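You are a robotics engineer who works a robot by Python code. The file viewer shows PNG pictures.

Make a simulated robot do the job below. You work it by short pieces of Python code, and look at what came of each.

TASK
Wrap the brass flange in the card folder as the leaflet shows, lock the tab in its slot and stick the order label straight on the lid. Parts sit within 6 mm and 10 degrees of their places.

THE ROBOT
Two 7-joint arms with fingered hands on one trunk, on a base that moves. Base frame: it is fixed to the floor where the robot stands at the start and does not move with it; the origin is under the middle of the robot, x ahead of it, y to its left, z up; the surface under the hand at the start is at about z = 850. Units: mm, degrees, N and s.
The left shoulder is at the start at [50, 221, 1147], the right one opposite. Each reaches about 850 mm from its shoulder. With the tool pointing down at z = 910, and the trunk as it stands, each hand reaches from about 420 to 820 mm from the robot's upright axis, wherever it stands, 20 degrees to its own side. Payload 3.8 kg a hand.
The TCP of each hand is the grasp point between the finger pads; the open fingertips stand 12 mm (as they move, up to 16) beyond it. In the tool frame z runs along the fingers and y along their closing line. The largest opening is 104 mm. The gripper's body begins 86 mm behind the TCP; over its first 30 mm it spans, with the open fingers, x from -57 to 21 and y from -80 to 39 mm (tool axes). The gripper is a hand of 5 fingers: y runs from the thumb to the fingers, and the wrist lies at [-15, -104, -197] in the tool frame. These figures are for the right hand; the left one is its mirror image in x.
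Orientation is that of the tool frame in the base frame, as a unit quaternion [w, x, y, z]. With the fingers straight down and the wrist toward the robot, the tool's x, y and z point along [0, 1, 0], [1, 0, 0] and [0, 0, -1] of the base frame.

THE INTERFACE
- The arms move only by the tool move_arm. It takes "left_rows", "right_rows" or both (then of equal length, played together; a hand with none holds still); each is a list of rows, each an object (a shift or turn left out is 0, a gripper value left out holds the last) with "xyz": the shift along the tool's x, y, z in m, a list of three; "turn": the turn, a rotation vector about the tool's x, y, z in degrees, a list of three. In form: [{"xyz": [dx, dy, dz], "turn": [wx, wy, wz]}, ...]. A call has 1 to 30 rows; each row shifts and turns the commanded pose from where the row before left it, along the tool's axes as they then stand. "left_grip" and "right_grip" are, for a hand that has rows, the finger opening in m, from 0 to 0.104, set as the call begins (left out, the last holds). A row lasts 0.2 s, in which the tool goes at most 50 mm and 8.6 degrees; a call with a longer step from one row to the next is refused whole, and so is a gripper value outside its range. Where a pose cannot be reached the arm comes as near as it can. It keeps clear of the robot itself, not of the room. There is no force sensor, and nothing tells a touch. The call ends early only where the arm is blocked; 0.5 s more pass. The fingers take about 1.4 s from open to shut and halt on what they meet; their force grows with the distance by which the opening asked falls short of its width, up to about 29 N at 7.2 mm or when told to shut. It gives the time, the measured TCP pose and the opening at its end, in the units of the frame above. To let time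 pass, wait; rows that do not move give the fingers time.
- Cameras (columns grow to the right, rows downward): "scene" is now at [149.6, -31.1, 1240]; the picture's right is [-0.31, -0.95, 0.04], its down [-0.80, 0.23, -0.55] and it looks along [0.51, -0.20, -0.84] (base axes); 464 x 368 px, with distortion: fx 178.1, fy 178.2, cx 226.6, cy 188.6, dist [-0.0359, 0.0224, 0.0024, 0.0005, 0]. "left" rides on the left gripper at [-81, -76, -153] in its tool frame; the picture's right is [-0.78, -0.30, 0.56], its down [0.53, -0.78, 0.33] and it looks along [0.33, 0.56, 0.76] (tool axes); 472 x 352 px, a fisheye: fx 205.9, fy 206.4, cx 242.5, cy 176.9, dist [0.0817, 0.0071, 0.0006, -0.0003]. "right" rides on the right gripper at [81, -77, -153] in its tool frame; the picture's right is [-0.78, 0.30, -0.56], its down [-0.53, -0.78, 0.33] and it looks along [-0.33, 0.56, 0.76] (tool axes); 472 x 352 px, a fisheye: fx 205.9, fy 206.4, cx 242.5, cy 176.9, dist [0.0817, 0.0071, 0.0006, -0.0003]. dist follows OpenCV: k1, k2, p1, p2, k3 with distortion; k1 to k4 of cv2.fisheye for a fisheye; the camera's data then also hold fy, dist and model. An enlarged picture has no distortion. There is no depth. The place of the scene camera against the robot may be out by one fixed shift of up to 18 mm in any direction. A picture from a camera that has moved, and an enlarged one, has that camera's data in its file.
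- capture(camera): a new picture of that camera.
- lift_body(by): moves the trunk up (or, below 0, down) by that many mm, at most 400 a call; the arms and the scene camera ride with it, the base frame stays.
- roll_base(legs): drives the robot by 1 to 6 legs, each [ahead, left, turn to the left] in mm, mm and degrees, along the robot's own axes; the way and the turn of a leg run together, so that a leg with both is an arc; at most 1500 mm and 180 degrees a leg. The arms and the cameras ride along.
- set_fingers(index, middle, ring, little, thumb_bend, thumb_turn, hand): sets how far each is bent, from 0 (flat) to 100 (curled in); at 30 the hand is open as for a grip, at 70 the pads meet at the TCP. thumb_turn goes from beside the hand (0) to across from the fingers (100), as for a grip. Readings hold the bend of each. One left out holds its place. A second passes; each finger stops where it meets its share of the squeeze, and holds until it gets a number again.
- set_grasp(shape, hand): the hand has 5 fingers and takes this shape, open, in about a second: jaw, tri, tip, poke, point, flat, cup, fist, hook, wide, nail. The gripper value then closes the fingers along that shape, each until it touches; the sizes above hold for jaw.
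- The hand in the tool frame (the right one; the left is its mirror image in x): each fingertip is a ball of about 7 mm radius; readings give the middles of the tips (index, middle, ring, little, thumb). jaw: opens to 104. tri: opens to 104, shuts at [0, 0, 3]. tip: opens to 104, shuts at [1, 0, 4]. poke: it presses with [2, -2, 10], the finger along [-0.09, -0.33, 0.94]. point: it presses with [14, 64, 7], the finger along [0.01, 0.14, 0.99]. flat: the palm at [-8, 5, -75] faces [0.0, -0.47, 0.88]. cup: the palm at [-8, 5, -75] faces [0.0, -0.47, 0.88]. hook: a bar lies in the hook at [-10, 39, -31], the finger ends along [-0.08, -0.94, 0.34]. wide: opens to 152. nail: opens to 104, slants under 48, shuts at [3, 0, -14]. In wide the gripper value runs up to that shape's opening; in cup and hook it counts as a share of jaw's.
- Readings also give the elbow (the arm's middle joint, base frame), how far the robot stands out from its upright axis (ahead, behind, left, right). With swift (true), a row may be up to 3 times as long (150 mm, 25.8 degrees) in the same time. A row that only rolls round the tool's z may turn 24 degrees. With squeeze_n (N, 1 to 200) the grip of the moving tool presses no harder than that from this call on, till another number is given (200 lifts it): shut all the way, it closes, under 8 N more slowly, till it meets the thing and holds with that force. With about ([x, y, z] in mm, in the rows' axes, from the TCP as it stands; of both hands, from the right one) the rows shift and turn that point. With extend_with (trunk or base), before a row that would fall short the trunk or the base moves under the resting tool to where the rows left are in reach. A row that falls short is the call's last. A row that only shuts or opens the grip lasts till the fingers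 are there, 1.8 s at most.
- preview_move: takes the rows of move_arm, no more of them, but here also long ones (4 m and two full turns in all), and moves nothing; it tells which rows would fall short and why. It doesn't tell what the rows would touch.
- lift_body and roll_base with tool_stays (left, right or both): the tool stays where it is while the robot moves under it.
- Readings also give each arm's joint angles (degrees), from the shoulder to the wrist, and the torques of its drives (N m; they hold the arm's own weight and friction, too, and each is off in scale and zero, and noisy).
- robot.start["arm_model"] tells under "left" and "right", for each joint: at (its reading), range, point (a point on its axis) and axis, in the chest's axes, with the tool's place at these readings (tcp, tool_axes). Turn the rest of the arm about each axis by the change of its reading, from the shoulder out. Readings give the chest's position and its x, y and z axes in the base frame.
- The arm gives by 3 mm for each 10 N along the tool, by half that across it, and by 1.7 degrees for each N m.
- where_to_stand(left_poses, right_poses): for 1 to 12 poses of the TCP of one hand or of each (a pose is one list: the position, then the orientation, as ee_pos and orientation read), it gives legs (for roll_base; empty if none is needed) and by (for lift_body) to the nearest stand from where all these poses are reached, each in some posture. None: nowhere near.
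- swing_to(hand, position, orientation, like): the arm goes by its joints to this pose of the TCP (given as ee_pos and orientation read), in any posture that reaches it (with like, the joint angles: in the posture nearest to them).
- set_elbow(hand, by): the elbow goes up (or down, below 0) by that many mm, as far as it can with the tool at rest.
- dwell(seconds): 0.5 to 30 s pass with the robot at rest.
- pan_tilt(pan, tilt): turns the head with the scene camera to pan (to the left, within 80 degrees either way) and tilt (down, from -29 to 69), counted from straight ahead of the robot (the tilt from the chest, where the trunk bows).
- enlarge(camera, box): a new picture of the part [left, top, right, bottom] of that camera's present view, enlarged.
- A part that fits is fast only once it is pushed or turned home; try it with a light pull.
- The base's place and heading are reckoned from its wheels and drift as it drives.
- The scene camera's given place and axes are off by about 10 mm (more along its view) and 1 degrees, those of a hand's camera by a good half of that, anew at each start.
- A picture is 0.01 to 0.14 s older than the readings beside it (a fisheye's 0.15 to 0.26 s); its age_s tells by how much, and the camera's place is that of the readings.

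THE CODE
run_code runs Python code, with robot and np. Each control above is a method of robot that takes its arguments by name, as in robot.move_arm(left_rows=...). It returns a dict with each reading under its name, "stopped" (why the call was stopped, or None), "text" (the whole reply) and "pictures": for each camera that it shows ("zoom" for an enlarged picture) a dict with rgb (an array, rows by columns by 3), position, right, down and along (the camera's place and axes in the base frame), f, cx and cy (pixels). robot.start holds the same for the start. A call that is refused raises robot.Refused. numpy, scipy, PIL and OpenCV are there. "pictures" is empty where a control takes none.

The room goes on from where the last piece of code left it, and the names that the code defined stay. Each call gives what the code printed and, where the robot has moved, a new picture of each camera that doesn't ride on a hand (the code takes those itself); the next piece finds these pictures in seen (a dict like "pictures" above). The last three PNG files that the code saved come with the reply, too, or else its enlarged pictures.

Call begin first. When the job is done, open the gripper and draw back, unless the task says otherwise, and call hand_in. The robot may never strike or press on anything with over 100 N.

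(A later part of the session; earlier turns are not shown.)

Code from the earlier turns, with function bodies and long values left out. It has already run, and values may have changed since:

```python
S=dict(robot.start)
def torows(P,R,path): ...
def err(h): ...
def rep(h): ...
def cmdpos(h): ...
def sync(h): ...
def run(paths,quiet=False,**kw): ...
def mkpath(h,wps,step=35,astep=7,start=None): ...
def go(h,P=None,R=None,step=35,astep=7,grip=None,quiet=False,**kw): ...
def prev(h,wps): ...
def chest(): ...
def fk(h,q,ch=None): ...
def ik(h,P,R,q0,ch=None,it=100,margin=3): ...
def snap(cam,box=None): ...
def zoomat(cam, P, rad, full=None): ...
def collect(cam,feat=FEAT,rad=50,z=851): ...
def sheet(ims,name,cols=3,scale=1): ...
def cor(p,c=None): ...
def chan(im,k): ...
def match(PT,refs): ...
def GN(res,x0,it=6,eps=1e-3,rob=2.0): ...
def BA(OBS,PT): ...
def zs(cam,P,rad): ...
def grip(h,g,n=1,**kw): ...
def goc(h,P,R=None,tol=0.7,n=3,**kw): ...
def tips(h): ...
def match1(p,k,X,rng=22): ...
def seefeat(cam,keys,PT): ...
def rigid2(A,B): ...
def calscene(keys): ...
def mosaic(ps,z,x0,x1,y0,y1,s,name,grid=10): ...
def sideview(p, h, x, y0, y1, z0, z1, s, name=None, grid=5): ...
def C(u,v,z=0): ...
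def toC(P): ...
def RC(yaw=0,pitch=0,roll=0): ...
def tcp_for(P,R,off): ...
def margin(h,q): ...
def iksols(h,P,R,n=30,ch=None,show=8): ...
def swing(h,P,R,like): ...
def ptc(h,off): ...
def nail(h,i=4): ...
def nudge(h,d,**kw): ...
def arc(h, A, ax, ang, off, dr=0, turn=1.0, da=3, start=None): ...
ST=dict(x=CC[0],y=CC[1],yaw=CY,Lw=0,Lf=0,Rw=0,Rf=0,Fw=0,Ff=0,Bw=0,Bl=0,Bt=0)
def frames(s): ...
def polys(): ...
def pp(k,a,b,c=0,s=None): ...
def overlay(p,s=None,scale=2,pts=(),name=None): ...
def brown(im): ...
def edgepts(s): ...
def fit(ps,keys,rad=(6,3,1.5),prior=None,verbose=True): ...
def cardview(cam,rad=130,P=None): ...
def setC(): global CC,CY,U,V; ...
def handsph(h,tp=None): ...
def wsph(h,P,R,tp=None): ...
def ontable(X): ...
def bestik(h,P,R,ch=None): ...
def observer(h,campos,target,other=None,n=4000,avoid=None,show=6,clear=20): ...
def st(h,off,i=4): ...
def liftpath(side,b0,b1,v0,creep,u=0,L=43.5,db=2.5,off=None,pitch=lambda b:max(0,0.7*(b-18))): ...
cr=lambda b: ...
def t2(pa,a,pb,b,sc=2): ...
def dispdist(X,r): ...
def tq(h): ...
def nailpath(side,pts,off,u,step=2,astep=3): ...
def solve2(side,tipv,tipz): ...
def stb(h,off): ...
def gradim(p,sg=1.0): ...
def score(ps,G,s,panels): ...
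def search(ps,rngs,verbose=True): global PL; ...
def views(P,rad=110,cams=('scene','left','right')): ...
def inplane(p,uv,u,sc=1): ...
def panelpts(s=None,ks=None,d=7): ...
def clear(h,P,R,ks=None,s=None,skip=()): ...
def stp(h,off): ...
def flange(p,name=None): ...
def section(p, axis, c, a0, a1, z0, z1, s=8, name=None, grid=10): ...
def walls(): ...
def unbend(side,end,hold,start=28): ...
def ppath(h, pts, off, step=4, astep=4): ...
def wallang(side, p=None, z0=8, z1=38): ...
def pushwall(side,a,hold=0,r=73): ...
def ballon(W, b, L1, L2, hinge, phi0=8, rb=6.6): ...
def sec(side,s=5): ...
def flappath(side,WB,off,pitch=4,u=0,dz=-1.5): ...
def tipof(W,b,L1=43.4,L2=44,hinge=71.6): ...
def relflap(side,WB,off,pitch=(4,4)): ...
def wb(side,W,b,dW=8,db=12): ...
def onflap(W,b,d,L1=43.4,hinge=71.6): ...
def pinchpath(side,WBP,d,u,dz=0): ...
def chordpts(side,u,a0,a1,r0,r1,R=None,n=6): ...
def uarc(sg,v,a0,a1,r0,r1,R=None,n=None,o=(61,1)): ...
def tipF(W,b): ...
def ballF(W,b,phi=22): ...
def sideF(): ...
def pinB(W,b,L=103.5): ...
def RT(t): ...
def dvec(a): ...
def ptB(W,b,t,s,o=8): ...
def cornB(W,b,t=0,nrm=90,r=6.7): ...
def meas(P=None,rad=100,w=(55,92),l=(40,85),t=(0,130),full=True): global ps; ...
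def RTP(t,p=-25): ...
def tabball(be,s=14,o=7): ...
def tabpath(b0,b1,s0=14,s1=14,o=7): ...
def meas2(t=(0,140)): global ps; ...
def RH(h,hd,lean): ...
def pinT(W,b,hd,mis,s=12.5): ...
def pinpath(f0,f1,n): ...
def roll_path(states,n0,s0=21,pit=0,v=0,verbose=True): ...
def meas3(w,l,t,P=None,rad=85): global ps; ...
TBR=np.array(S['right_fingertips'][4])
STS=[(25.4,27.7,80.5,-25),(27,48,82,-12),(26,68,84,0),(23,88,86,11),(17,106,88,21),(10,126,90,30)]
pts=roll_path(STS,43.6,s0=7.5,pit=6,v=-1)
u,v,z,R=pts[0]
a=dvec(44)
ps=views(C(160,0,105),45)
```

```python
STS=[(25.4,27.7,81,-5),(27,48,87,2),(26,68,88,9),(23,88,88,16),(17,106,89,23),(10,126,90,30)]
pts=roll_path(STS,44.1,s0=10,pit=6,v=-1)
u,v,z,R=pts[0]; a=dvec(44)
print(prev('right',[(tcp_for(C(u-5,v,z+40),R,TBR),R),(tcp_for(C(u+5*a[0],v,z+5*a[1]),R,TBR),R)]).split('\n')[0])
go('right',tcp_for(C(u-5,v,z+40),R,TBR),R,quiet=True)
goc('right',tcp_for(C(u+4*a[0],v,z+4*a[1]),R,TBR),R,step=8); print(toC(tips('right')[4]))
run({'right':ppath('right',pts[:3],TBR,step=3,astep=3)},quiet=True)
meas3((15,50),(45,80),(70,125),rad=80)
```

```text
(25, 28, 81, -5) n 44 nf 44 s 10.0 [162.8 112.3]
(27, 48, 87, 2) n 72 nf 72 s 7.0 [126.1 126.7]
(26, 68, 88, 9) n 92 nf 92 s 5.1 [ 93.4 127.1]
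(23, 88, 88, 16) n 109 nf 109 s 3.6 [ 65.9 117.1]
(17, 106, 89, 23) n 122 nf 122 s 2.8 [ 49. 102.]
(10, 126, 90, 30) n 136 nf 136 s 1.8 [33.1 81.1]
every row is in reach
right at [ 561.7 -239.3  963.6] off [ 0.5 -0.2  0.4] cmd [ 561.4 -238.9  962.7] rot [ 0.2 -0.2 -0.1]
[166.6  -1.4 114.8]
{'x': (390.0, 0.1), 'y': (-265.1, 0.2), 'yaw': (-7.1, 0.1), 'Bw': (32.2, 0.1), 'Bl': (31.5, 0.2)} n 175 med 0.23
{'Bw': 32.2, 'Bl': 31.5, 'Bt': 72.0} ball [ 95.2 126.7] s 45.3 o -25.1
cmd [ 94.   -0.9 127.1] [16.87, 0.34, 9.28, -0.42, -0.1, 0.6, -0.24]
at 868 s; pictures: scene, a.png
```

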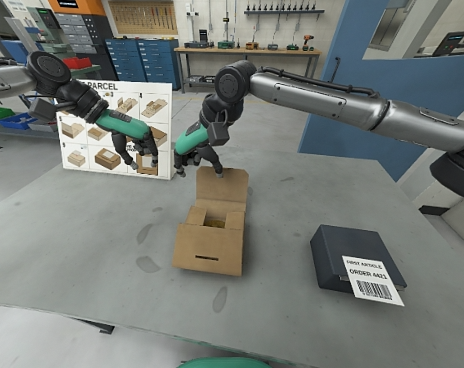

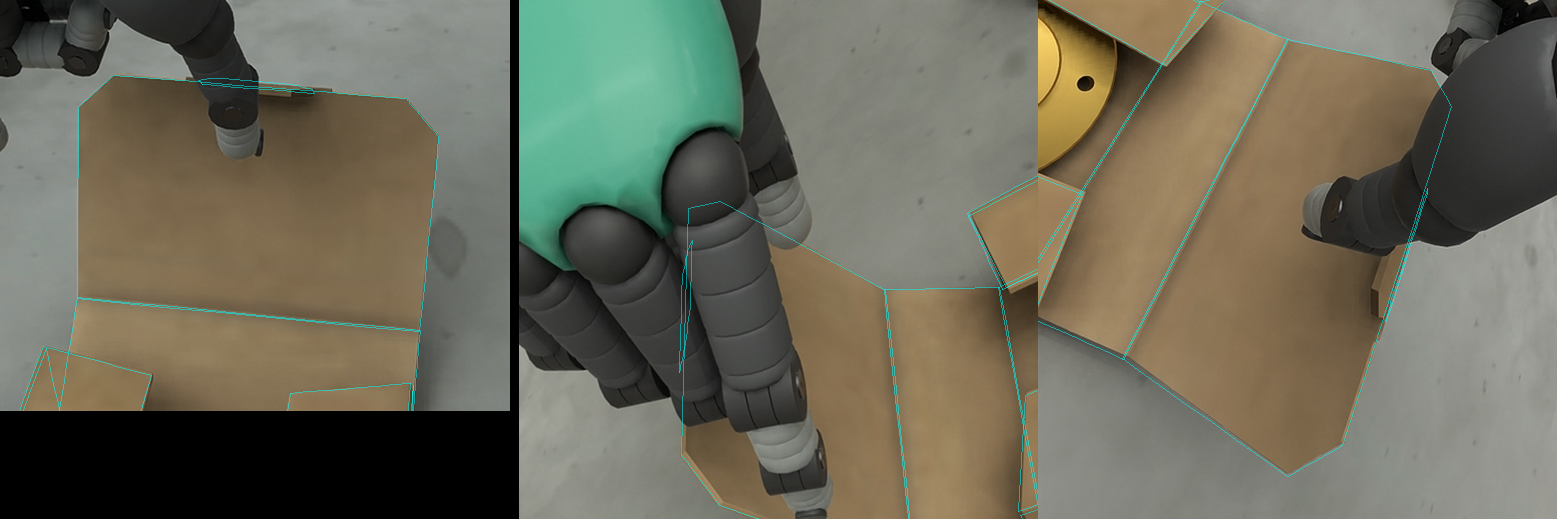

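```python
run({'right':ppath('right',[(95,-1,165,RTP(5,6))],TBR,step=8,astep=3)},quiet=True)
meas3((25,40),(25,40),(70,115),P=C(125,0,110),rad=70)
def lidball(W,b,r,o=9.3): return tipof(W,b,49.5,r,61)+o*dvec(W+b-90)
W,b=ST['Bw'],ST['Bl']
x=lidball(W,b,88,24); print(x)
pts=[(x[0]-8,-1,x[1]+50,RTP(-3,6)),(x[0],-1,x[1]+25,RTP(-3,6)),(x[0],-1,x[1],None)]
for W,b,r,o,t in [(W,b,88,12,-3),(45,40,87,11,-3),(58,45,85,9.3,-3),(72,48,82,9.3,0),(85,50,78,9.3,0),(90,56,74,9.3,0),(90,66,70,9.3,0),(90,78,66,9.3,0)]:
    x=lidball(W,b,r,o); pts.append((x[0],-1,x[1],RTP(t,6)))
print(np.round([p[:3] for p in pts],1))
path=ppath('right',pts,TBR,step=4,astep=3)
print(prev('right',path[2::4]).split('\n')[0], clear('right',*path[-1],ks=['Ff','Lf','Rf']))
```

```text
{'x': (391.3, 0.2), 'y': (-264.8, 0.2), 'yaw': (-7.2, 0.1), 'Bw': (33.2, 0.1), 'Bl': (31.5, 0.3)} n 148 med 0.39
{'Bw': 33.2, 'Bl': 31.5, 'Bt': 77.5} ball [ 95.8 164.9] s 68.4 o 10.8
cmd [ 93.8  -1.2 165. ] [17.17, -0.1, 9.15, -0.57, -0.05, 0.49, -0.21]
[161.7  97.4]
[[153.7  -1.  147.4]
 [161.7  -1.  122.4]
 [161.7  -1.   97.4]
 [150.9  -1.  102.5]
 [114.5  -1.  121.7]
 [ 77.2  -1.  127.9]
 [ 43.4  -1.  123.7]
 [ 16.7  -1.  112. ]
 [  4.9  -1.   99.6]
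 [  0.8  -1.   87.5]
 [ -1.6  -1.   73.3]]
every row is in reach {'card': 18, 'i': 5, 'table': 54, 'disp': 222, 'other': 92}
at 870 s; pictures: scene, a.png
```

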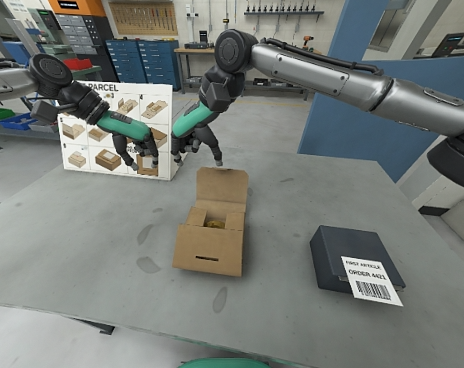

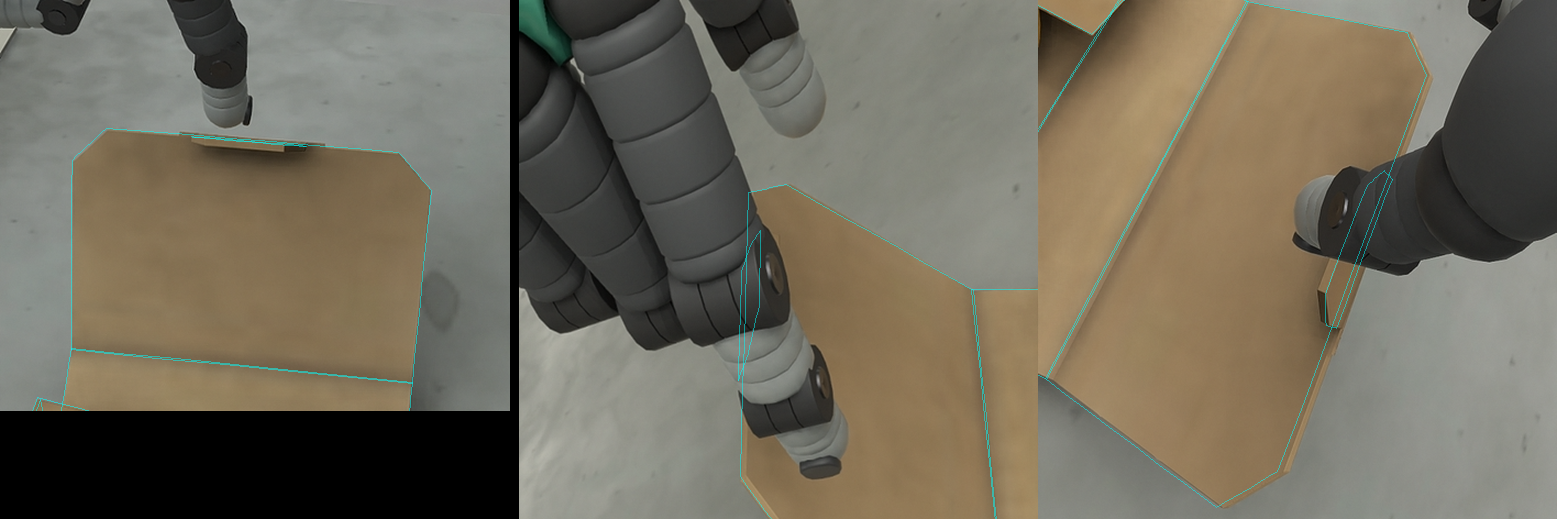

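```python
path=ppath('right',pts[:8],TBR,step=4,astep=3)
run({'right':path},quiet=True)
meas3((70,92),(40,65),(70,115),P=C(20,0,85),rad=100)
```

```text
{'x': (390.1, 0.1), 'y': (-265.2, 0.0), 'yaw': (-7.2, 0.0), 'Bw': (81.1, 0.1), 'Bl': (53.6, 0.2)} n 280 med 0.3
{'Bw': 81.1, 'Bl': 53.6, 'Bt': 75.0} ball [ 18.6 112.9] s -12.3 o -12.7
cmd [ 17.9  -0.4 112. ] [14.86, -0.19, 9.22, 0.47, 0.17, 0.56, -0.19]
at 886 s; pictures: scene, a.png
```

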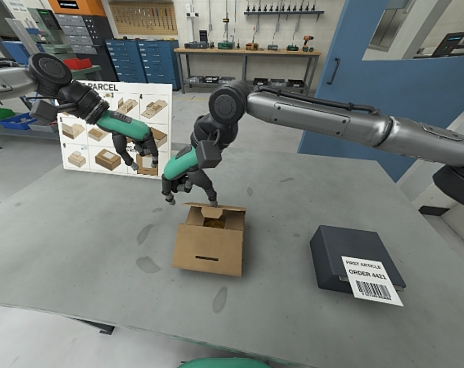

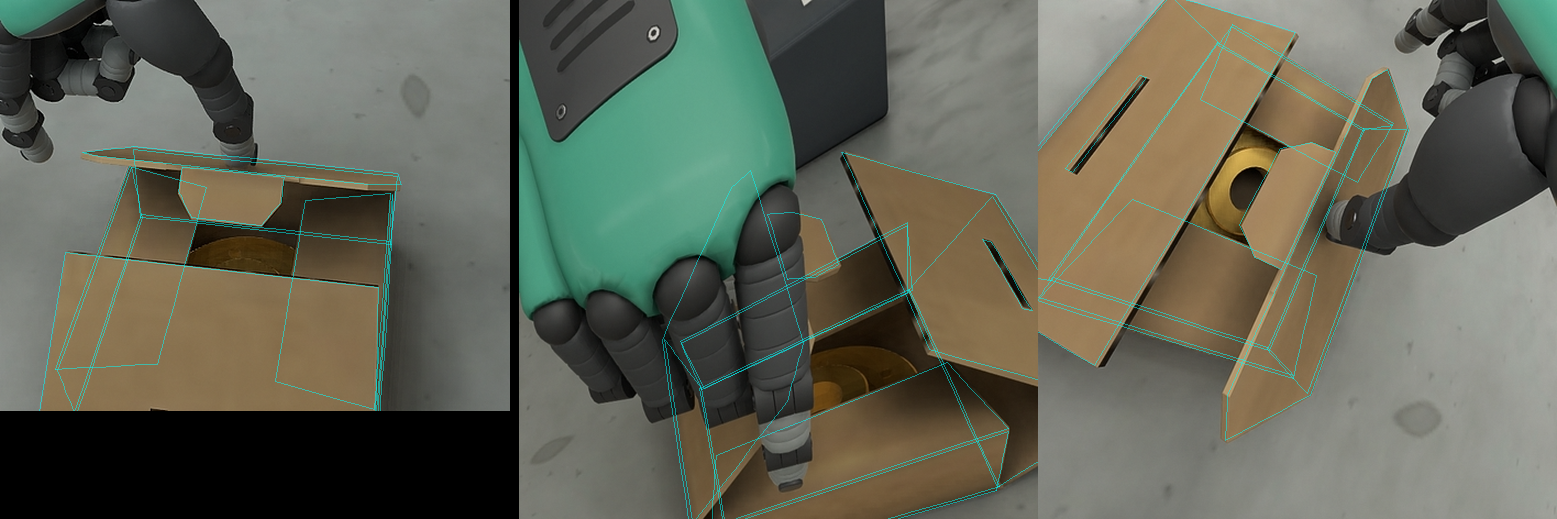

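```python
pts2=[]
for W,b,r,o,t in [(85,58,74,9.3,0),(86,70,70,9.3,0),(86,84,66,9.3,0)]:
    x=lidball(W,b,r,o); pts2.append((x[0],-1,x[1],RTP(t,6)))
run({'right':ppath('right',pts2,TBR,step=3,astep=3)},quiet=True)
meas3((70,92),(70,95),(60,100),P=C(20,0,60),rad=100); o1=[overlay(p,scale=1) for p in ps]
pts3=[]
for W,b,r,o,t in [(80,72,70,9.3,0),(72,60,74,9.3,0),(66,52,80,12,0),(62,48,95,22,0)]:
    x=lidball(W,b,r,o); pts3.append((x[0],-1,x[1],RTP(t,6)))
pts3.append((60,-1,165,None))
run({'right':ppath('right',pts3,TBR,step=4,astep=3)},quiet=True)
meas3((55,80),(45,75),(60,100),P=C(30,0,85),rad=100)
sheet(o1+[overlay(p,scale=1) for p in ps],'a.png',3,1)
```

```text
{'x': (391.4, 0.1), 'y': (-265.4, 0.0), 'yaw': (-7.4, 0.1), 'Bw': (90.1, 0.2), 'Bl': (77.8, 0.3)} n 187 med 0.55
{'Bw': 90.1, 'Bl': 77.8, 'Bt': 69.5} ball [-0.3 73.5] s -19.8 o -25.5
cmd [-0.2 -1.  71. ] [13.89, 0.26, 7.98, 0.21, -0.31, 0.7, -0.2]
{'x': (389.8, 0.1), 'y': (-264.7, 0.0), 'yaw': (-7.3, 0.0), 'Bw': (63.4, 0.1), 'Bl': (48.6, 0.2)} n 323 med 0.42
{'Bw': 63.4, 'Bl': 48.6, 'Bt': 82.5} ball [ 61.1 164.2] s -20.8 o 26.0
cmd [ 61.7  -1.7 165. ] [16.6, -0.32, 9.22, -0.55, 0.1, 0.49, -0.23]
at 897 s; pictures: scene, a.png
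```

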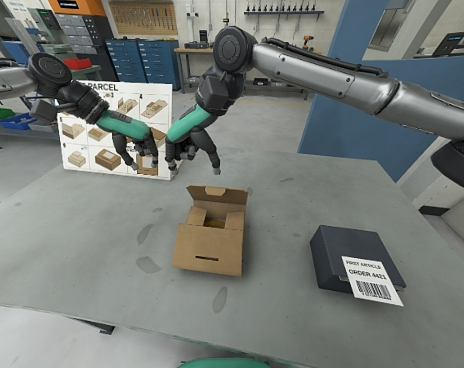

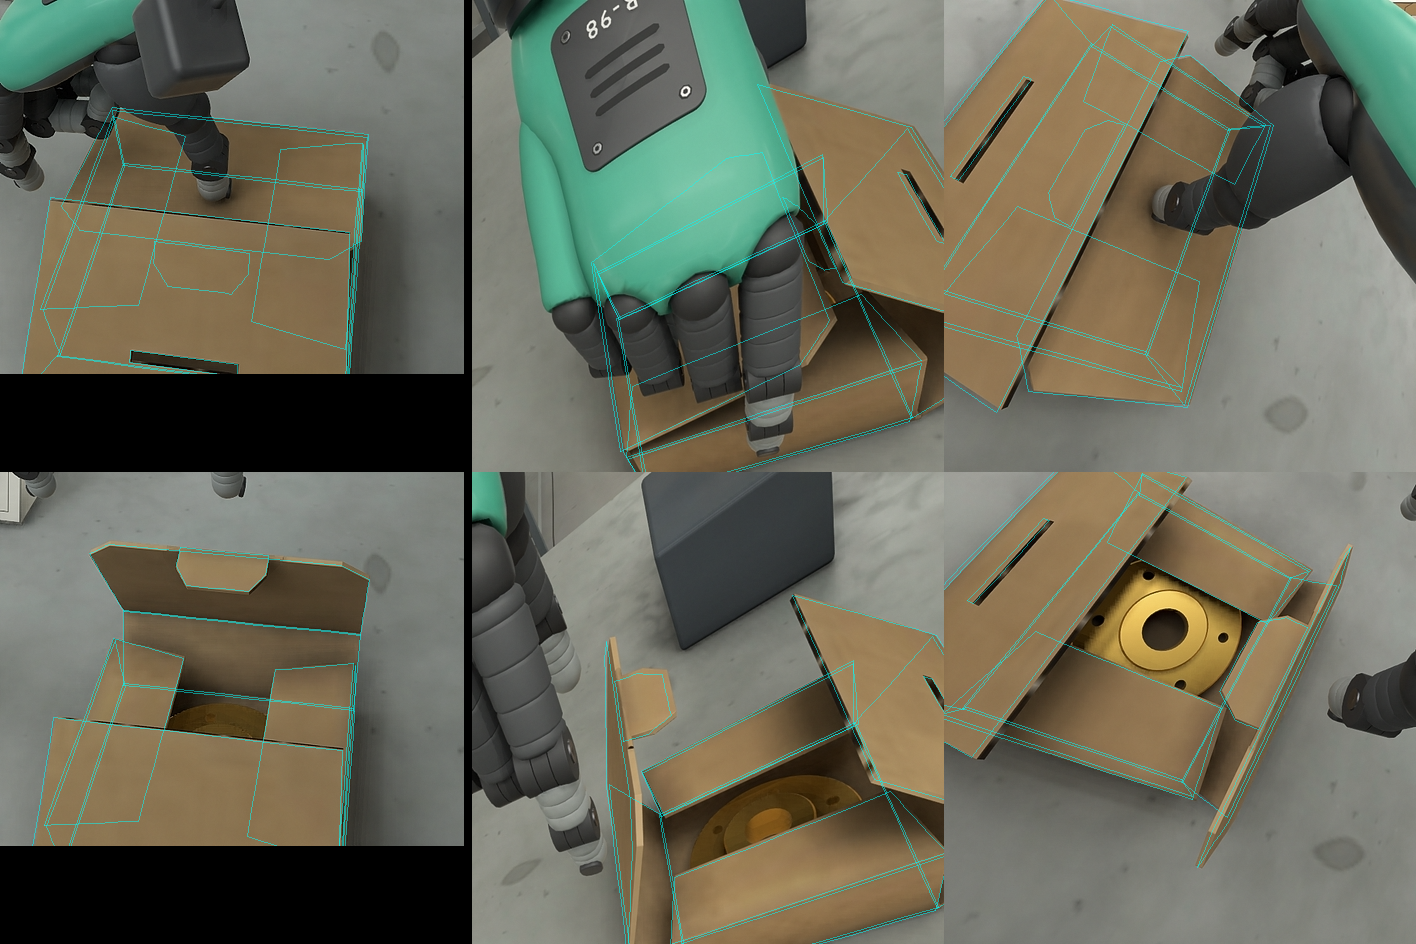

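```python
def cornerball(W,b,dn=-20,r=8.0): return tipof(W,b,49.5,96,61)+1*dvec(W+b-90)+r*dvec(W+b+dn)
STC=[(ST['Bw'],ST['Bl'],-5),(59,66,8),(52,82,17),(43,98,24),(32,114,29),(21,127,31)]
pts=[(cornerball(W,b)[0],-1,cornerball(W,b)[1],RTP(t,6)) for W,b,t in STC]; print(np.round([p[:3] for p in pts],1))
u,v,z,R=pts[0]
print(clear('right',tcp_for(C(*pts[-1][:3]),pts[-1][3],TBR),pts[-1][3],ks=['Ff','Lf','Rf']))
go('left',C(75,215,120),RC(-75,0),quiet=True)
goc('right',tcp_for(C(u,v,z+4),R,TBR),R,step=8); print(toC(tips('right')[4]))
ps=views(C(47,0,135),40)
sheet([overlay(p,scale=1.0,pts=[tips('right')[4]]) for p in ps]+[section(ps[1],'v',0,20,80,105,165,7.8)],'a.png',4,1)
```

```text
[[ 47.9  -1.  142.6]
 [ 30.2  -1.  130.4]
 [ 22.3  -1.  117.1]
 [ 19.1  -1.  102.8]
 [ 19.2  -1.   88.2]
 [ 21.4  -1.   76.8]]
{'card': 23, 'i': 27, 'table': 59, 'disp': 217, 'other': 101}
right at [ 443.6 -224.3  994.5] off [-0.1 -0.1 -0.3] cmd [ 444.1 -226.1  994.7] rot [-0.2 -0.4  0. ]
[ 48.7  -1.4 145.6]
at 900 s; pictures: scene, a.png
```

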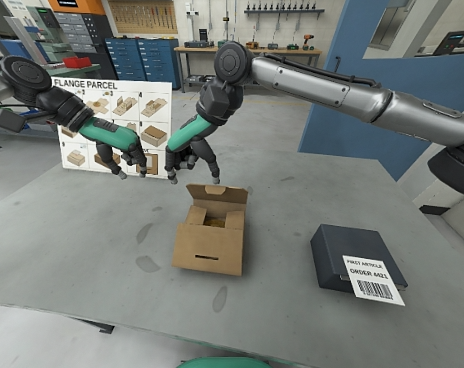

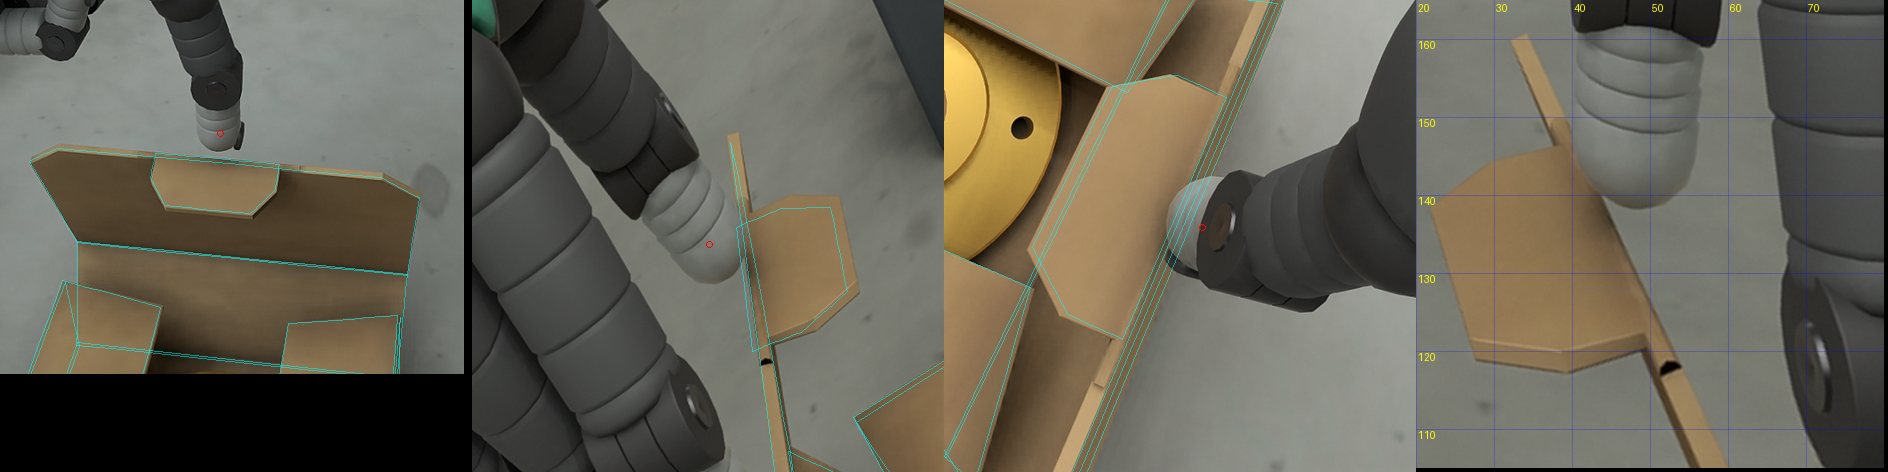

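```python
stp('right',TBR)
pts=[(cornerball(W,b)[0]-1.5,-1,cornerball(W,b)[1],RTP(t,6)) for W,b,t in STC]
u,v,z,R=pts[0]
run({'right':ppath('right',[(u-0.5,v,z+4,R),(u-0.5,v,z-1.5,R)]+pts[1:3],TBR,step=2,astep=3)},quiet=True)
meas3((40,70),(50,95),(70,110),P=C(35,0,90),rad=70)
```

```text
cmd [ 48.7  -2.8 146.6] meas [ 47.9  -1.1 146.5] tip [ 47.4  93.1 136.2] [16.86, 0.51, 9.29, 0.14, 0.21, 0.44, -0.27]
{'x': (389.2, 0.1), 'y': (-265.0, 0.1), 'yaw': (-7.2, 0.1), 'Bw': (53.5, 0.3), 'Bl': (78.3, 0.3)} n 172 med 0.38
{'Bw': 53.5, 'Bl': 78.3, 'Bt': 82.5} ball [ 18.2 117.5] s 4.0 o 9.4
cmd [ 21.2  -0.7 117.1] [13.09, 1.43, 7.78, -1.29, -0.66, 0.37, -0.23]
at 905 s; pictures: scene, a.png
```

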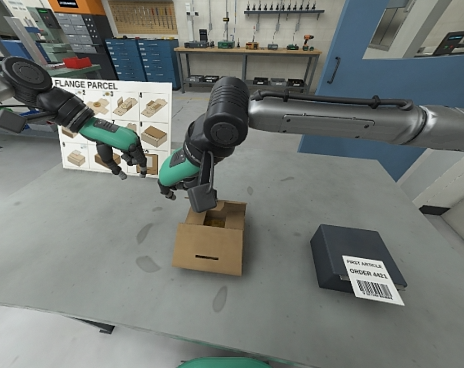

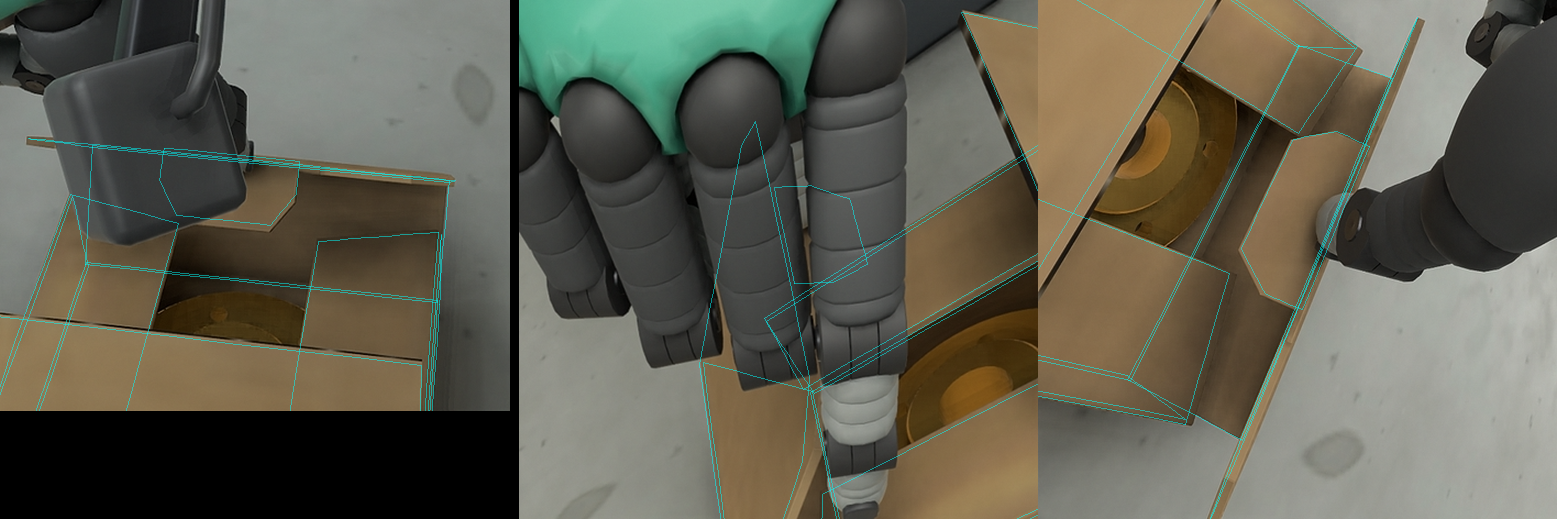

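```python
pts=[(cornerball(W,b,dn)[0],-1,cornerball(W,b,dn)[1]-0.5,RTP(t,6)) for W,b,t,dn in [(44,95,17,-12),(35,109,17,-17)]]
run({'right':ppath('right',pts,TBR,step=2,astep=3)},quiet=True)
meas3((25,50),(90,120),(70,110),P=C(40,0,65),rad=70)
```

```text
{'x': (392.2, 0.1), 'y': (-265.5, 0.1), 'yaw': (-7.1, 0.1), 'Bw': (44.0, 0.4), 'Bl': (101.2, 0.3)} n 155 med 0.44
{'Bw': 44.0, 'Bl': 101.2, 'Bt': 88.5} ball [15.6 93. ] s -0.9 o 3.9
cmd [16.6 -0.9 92.5] [13.19, 0.65, 7.64, -1.36, -0.83, 0.48, -0.32]
at 908 s; pictures: scene, a.png
```

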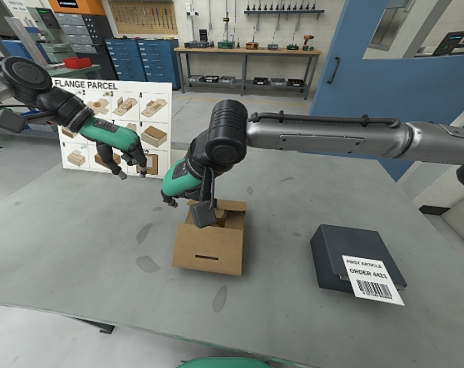

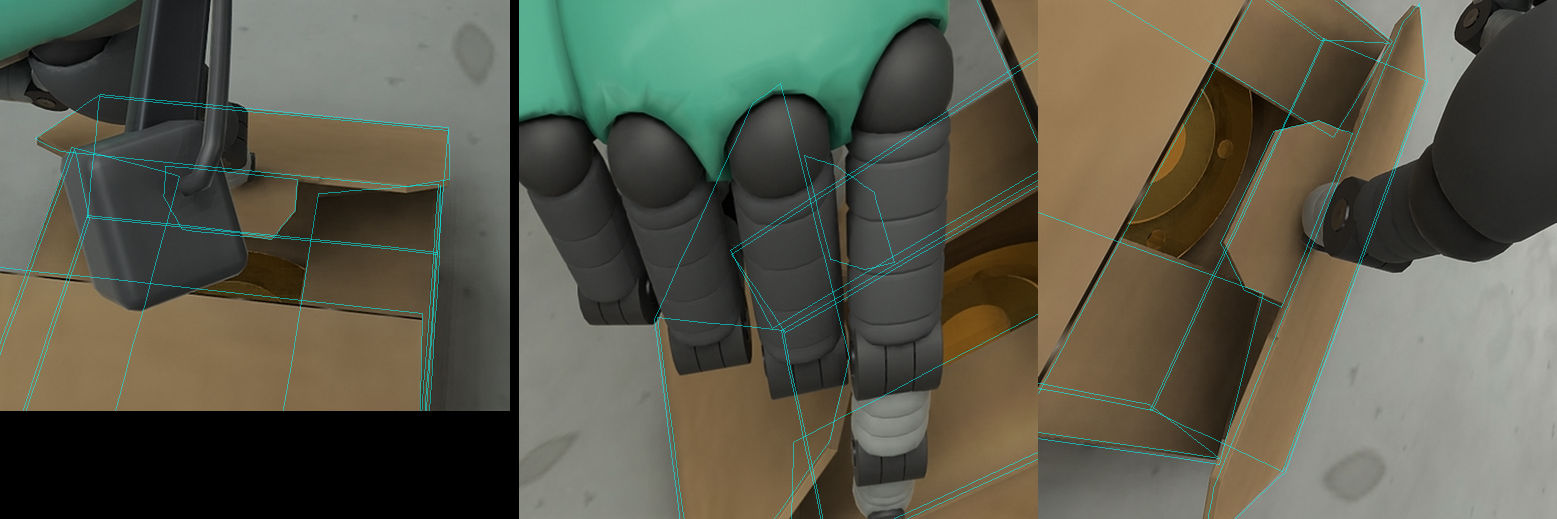

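```python
go('left',C(190,190,70),RC(-85,0),quiet=True)
ps=views(C(60,0,45),110); fit(ps,['x','y','yaw','Bw','Bl'],rad=(4,2,1.5)); 
sheet([overlay(p,scale=1.2) for p in ps],'a.png',3,1); setC(); print(toC(tips('right')[4]),tipof(ST['Bw'],ST['Bl'],49.5,95.5,61))
```

```text
{'x': (393.6, 0.1), 'y': (-265.5, 0.1), 'yaw': (-7.1, 0.1), 'Bw': (40.7, 0.2), 'Bl': (105.5, 0.1)} n 213 med 0.33
[14.5  0.2 93.9] [19.2 86.5]
at 910 s; pictures: scene, a.png
```

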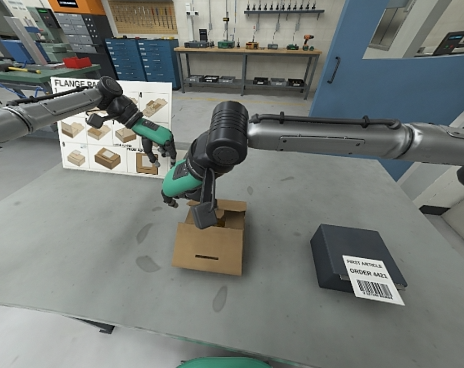

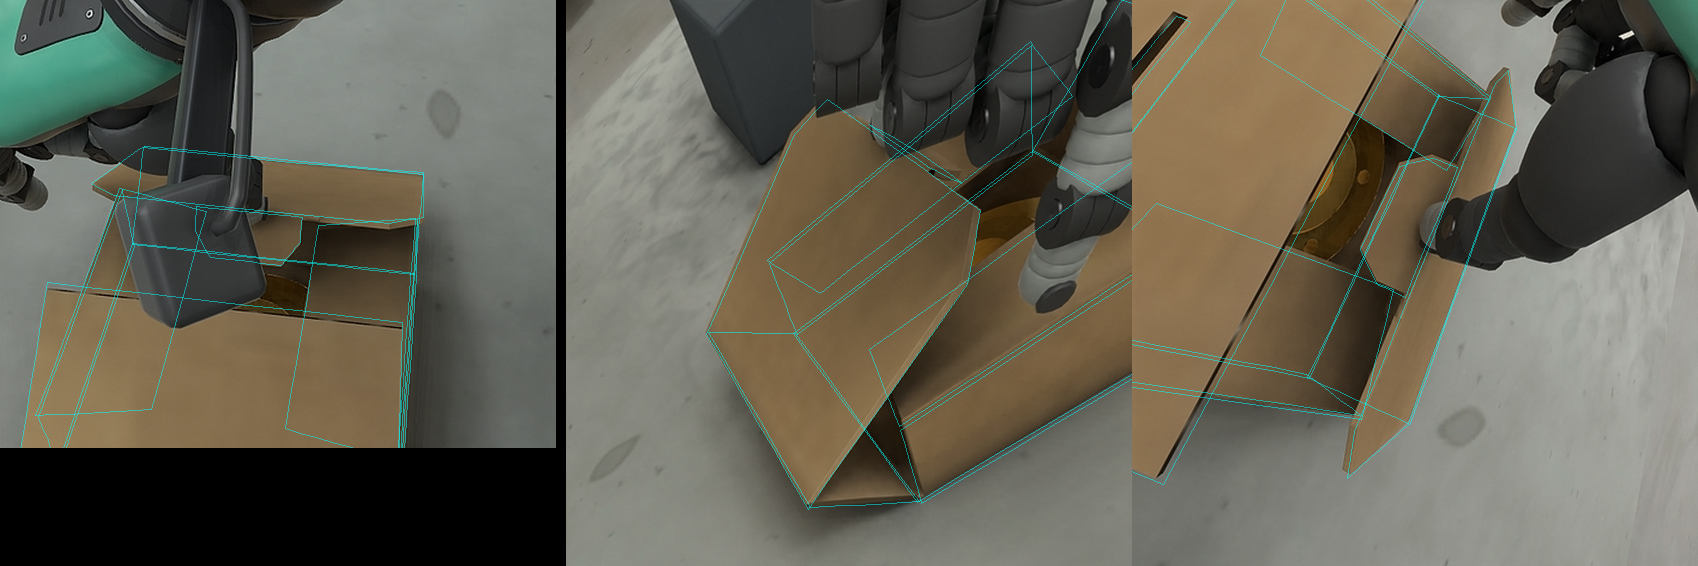

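```python
ST.update(x=390.4,y=-265.1,yaw=-7.2); setC(); stp('right',TBR)
pts=[(cornerball(W,b,dn)[0]+0.5,-1,cornerball(W,b,dn)[1]-1,RTP(t,6)) for W,b,t,dn in [(28,118,19,-17),(19,127,20,-17)]]; print(np.round([p[:3] for p in pts],1))
run({'right':ppath('right',pts,TBR,step=2,astep=3)},quiet=True); stp('right',TBR)
ps=views(C(60,0,45),110); search(ps,dict(Bw=(10,40),Bl=(110,135))); fit(ps,['x','Bw','Bl'],rad=(4,2,1.5)); search(ps,dict(Bt=(70,120)))
sheet([overlay(p,scale=1.2) for p in ps],'a.png',3,1); print(toC(tips('right')[4]),tipof(ST['Bw'],ST['Bl'],49.5,95.5,61))
```

```text
cmd [18.5 -1.  92.5] meas [17.5 -0.4 94. ] tip [21.5 93.8 84.7] [14.06, 0.45, 8.02, -1.18, -0.68, 0.22, -0.3]
[[21.1 -1.  84. ]
 [24.2 -1.  76.8]]
cmd [24.2 -1.  76.8] meas [22.7  0.2 77.5] tip [26.5 94.4 68. ] [13.06, 1.34, 7.88, -1.04, -0.9, 0.54, -0.35]
{'Bw': 31.5, 'Bl': 117.0} score 0.49
{'x': (392.2, 0.1), 'Bw': (28.5, 0.2), 'Bl': (120.5, 0.2)} n 187 med 0.31
{'Bt': 83.0} score 0.56
[22.5  0.3 78.1] [22.7 73.9]
at 912 s; pictures: scene, a.png
```

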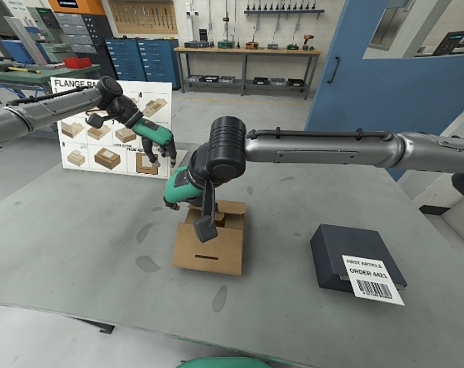

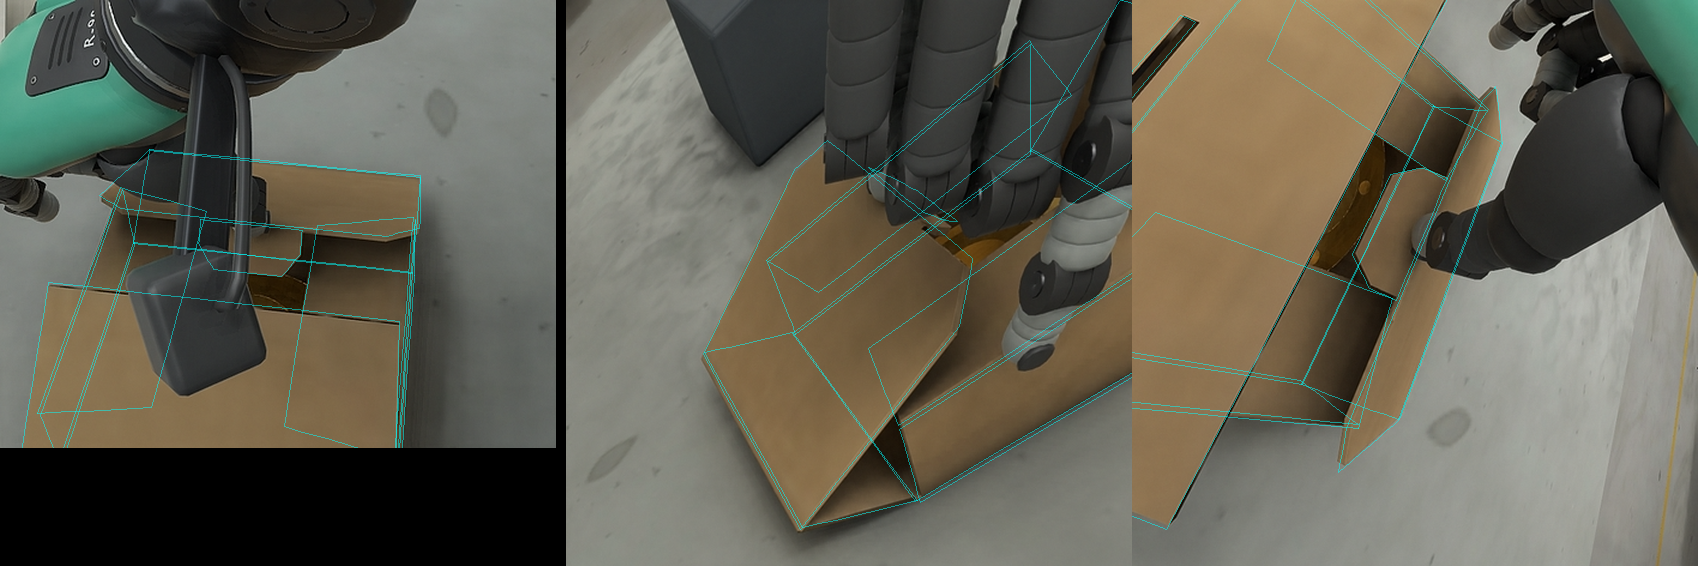

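```python
run({'right':ppath('right',[(29.5,-1,73,RTP(24,6))],TBR,step=1.5,astep=2)},quiet=True); stp('right',TBR)
ps=views(C(60,0,45),110); fit(ps,['Bw','Bl'],rad=(4,2,1.5)); o1=[overlay(p,scale=1) for p in ps]
pts=[(cornerball(W,b,-25)[0],-1,cornerball(W,b,-25)[1],RTP(t,6)) for W,b,t in [(28,116,18),(33,104,12),(36,94,6),(36,86,2)]]; print(np.round([p[:3] for p in pts],1))
run({'right':ppath('right',pts+[(pts[-1][0]+12,-1,pts[-1][2]+15,None),(70,-1,170,None)],TBR,step=3,astep=3)},quiet=True)
go('left',C(110,200,110),RC(-75,0),quiet=True)
ps=views(C(50,0,70),110); search(ps,dict(Bw=(25,55),Bl=(75,105))); fit(ps,['x','y','yaw','Bw','Bl'],rad=(4,2,1.5)); search(ps,dict(Bt=(65,110))); setC()
sheet(o1+[overlay(p,scale=1) for p in ps],'a.png',3,1)
```

```text
cmd [29.5 -1.  73. ] meas [28.   0.2 74.7] tip [33.1 94.4 65.1] [13.11, 0.89, 8.07, -0.74, -0.8, 0.41, -0.33]
{'Bw': (15.2, 0.1), 'Bl': (128.2, 0.1)} n 192 med 0.51
[[ 23.7  -1.   88.5]
 [ 30.   -1.  101.6]
 [ 38.   -1.  112. ]
 [ 50.   -1.  120. ]]
{'Bw': 31.0, 'Bl': 92.5} score 0.6
{'x': (392.5, 0.1), 'y': (-265.5, 0.0), 'yaw': (-6.9, 0.0), 'Bw': (33.6, 0.2), 'Bl': (91.1, 0.2)} n 296 med 0.29
{'Bt': 80.0} score 0.76
at 924 s; pictures: scene, a.png
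```

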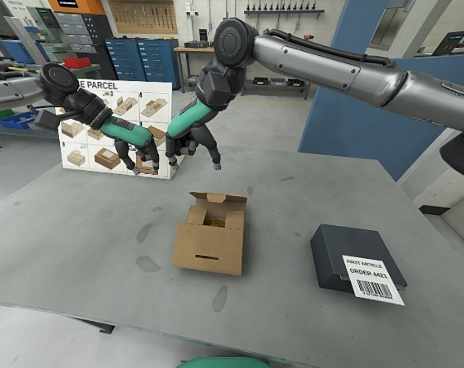

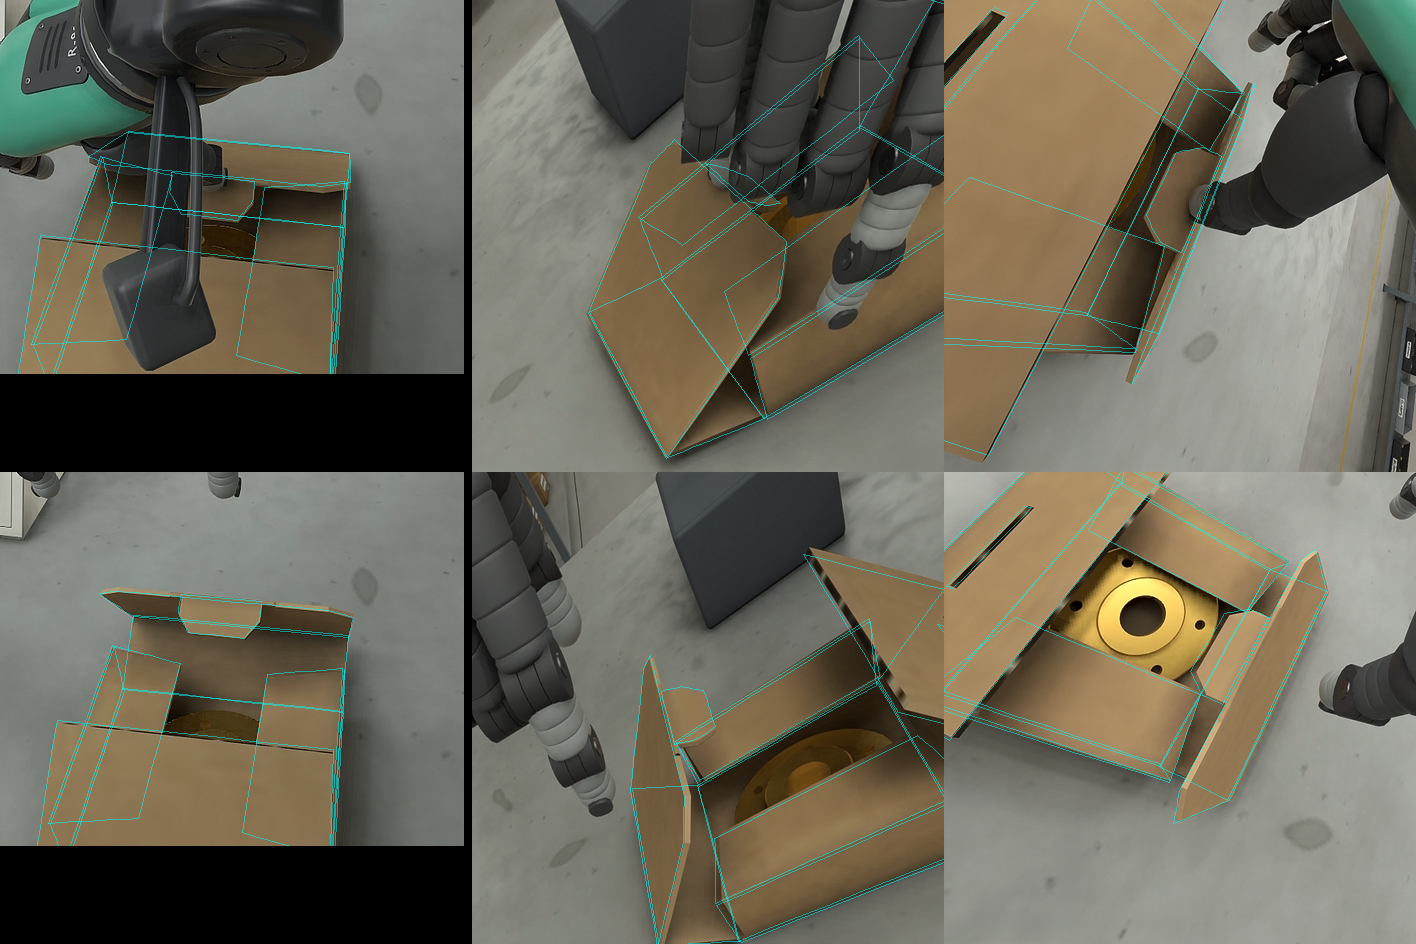

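```python
ST.update(x=391.3,y=-265.3,yaw=-7.1); setC(); fit(ps,['Bw','Bl'],rad=(3,1.5))
STC=[(ST['Bw'],ST['Bl'],5),(27,107,14),(18,121,19),(9,130,21),(1.5,136,21)]
pts=[(cornerball(W,b,-14)[0],-1,cornerball(W,b,-14)[1],RTP(t,6)) for W,b,t in STC]; print(np.round([p[:3] for p in pts],1))
u,v,z,R=pts[0]
go('right',tcp_for(C(u-3,v,z+25),R,TBR),R,quiet=True); goc('right',tcp_for(C(u-1,v,z+4),R,TBR),R,step=8); print(toC(tips('right')[4]))
ps=views(C(48,0,110),40)
sheet([overlay(p,scale=1.0,pts=[tips('right')[4]]) for p in ps]+[section(ps[1],'v',0,20,80,80,140,7.8)],'a.png',4,1)
```

```text
{'Bw': (31.7, 0.2), 'Bl': (92.2, 0.2)} n 321 med 0.54
[[ 47.7  -1.  114.7]
 [ 35.1  -1.  100.2]
 [ 31.7  -1.   86.6]
 [ 33.5  -1.   79. ]
 [ 36.   -1.   74.6]]
right at [ 445.  -224.7  966.6] off [ 0.8 -0.2 -0.4] cmd [ 444.3 -224.5  967.4] rot [-0.   0.   0.1]
[ 47.9  -0.8 118.2]
at 927 s; pictures: scene, a.png
```

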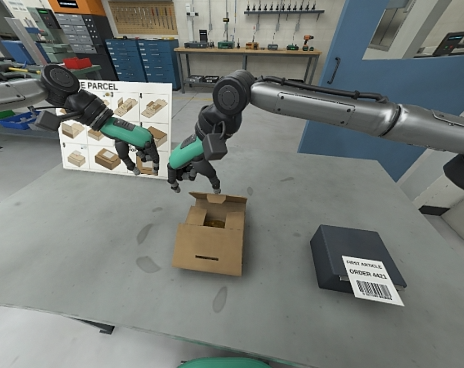

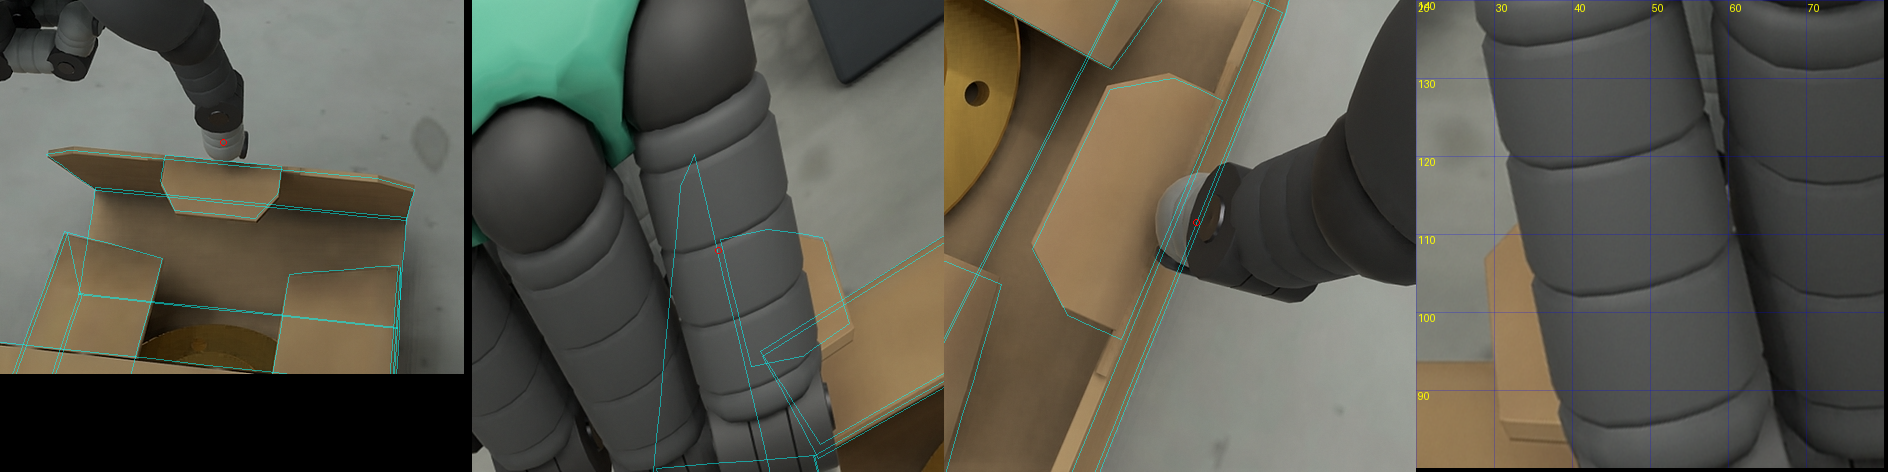

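```python
go('left',C(190,190,70),RC(-85,0),quiet=True)
pts=[(u-0.5,v,z-0.7,R) for u,v,z,R in pts]
run({'right':ppath('right',[(pts[0][0]-0.5,-1,pts[0][2]-1,None)]+pts[1:],TBR,step=2,astep=3)},quiet=True); stp('right',TBR)
ps=views(C(65,0,40),110); search(ps,dict(Bw=(0,25),Bl=(115,140))); fit(ps,['Bw','Bl'],rad=(4,2,1.5)); search(ps,dict(Bt=(70,120)))
sheet([overlay(p,scale=1.2) for p in ps],'a.png',3,1); print(toC(tips('right')[4]),tipof(ST['Bw'],ST['Bl'],49.5,95.5,61))
```

```text
cmd [35.5 -1.  73.9] meas [33.7 -0.4 74.6] tip [37.9 93.8 65.2] [13.34, 1.29, 7.7, -1.13, -0.73, 0.43, -0.31]
{'Bw': 9.0, 'Bl': 128.5} score 0.51
{'Bw': (10.6, 0.1), 'Bl': (128.7, 0.1)} n 186 med 0.31
{'Bt': 88.5} score 0.45
[34.1 -0.1 74.5] [37.2 72.3]
at 934 s; pictures: scene, a.png
```

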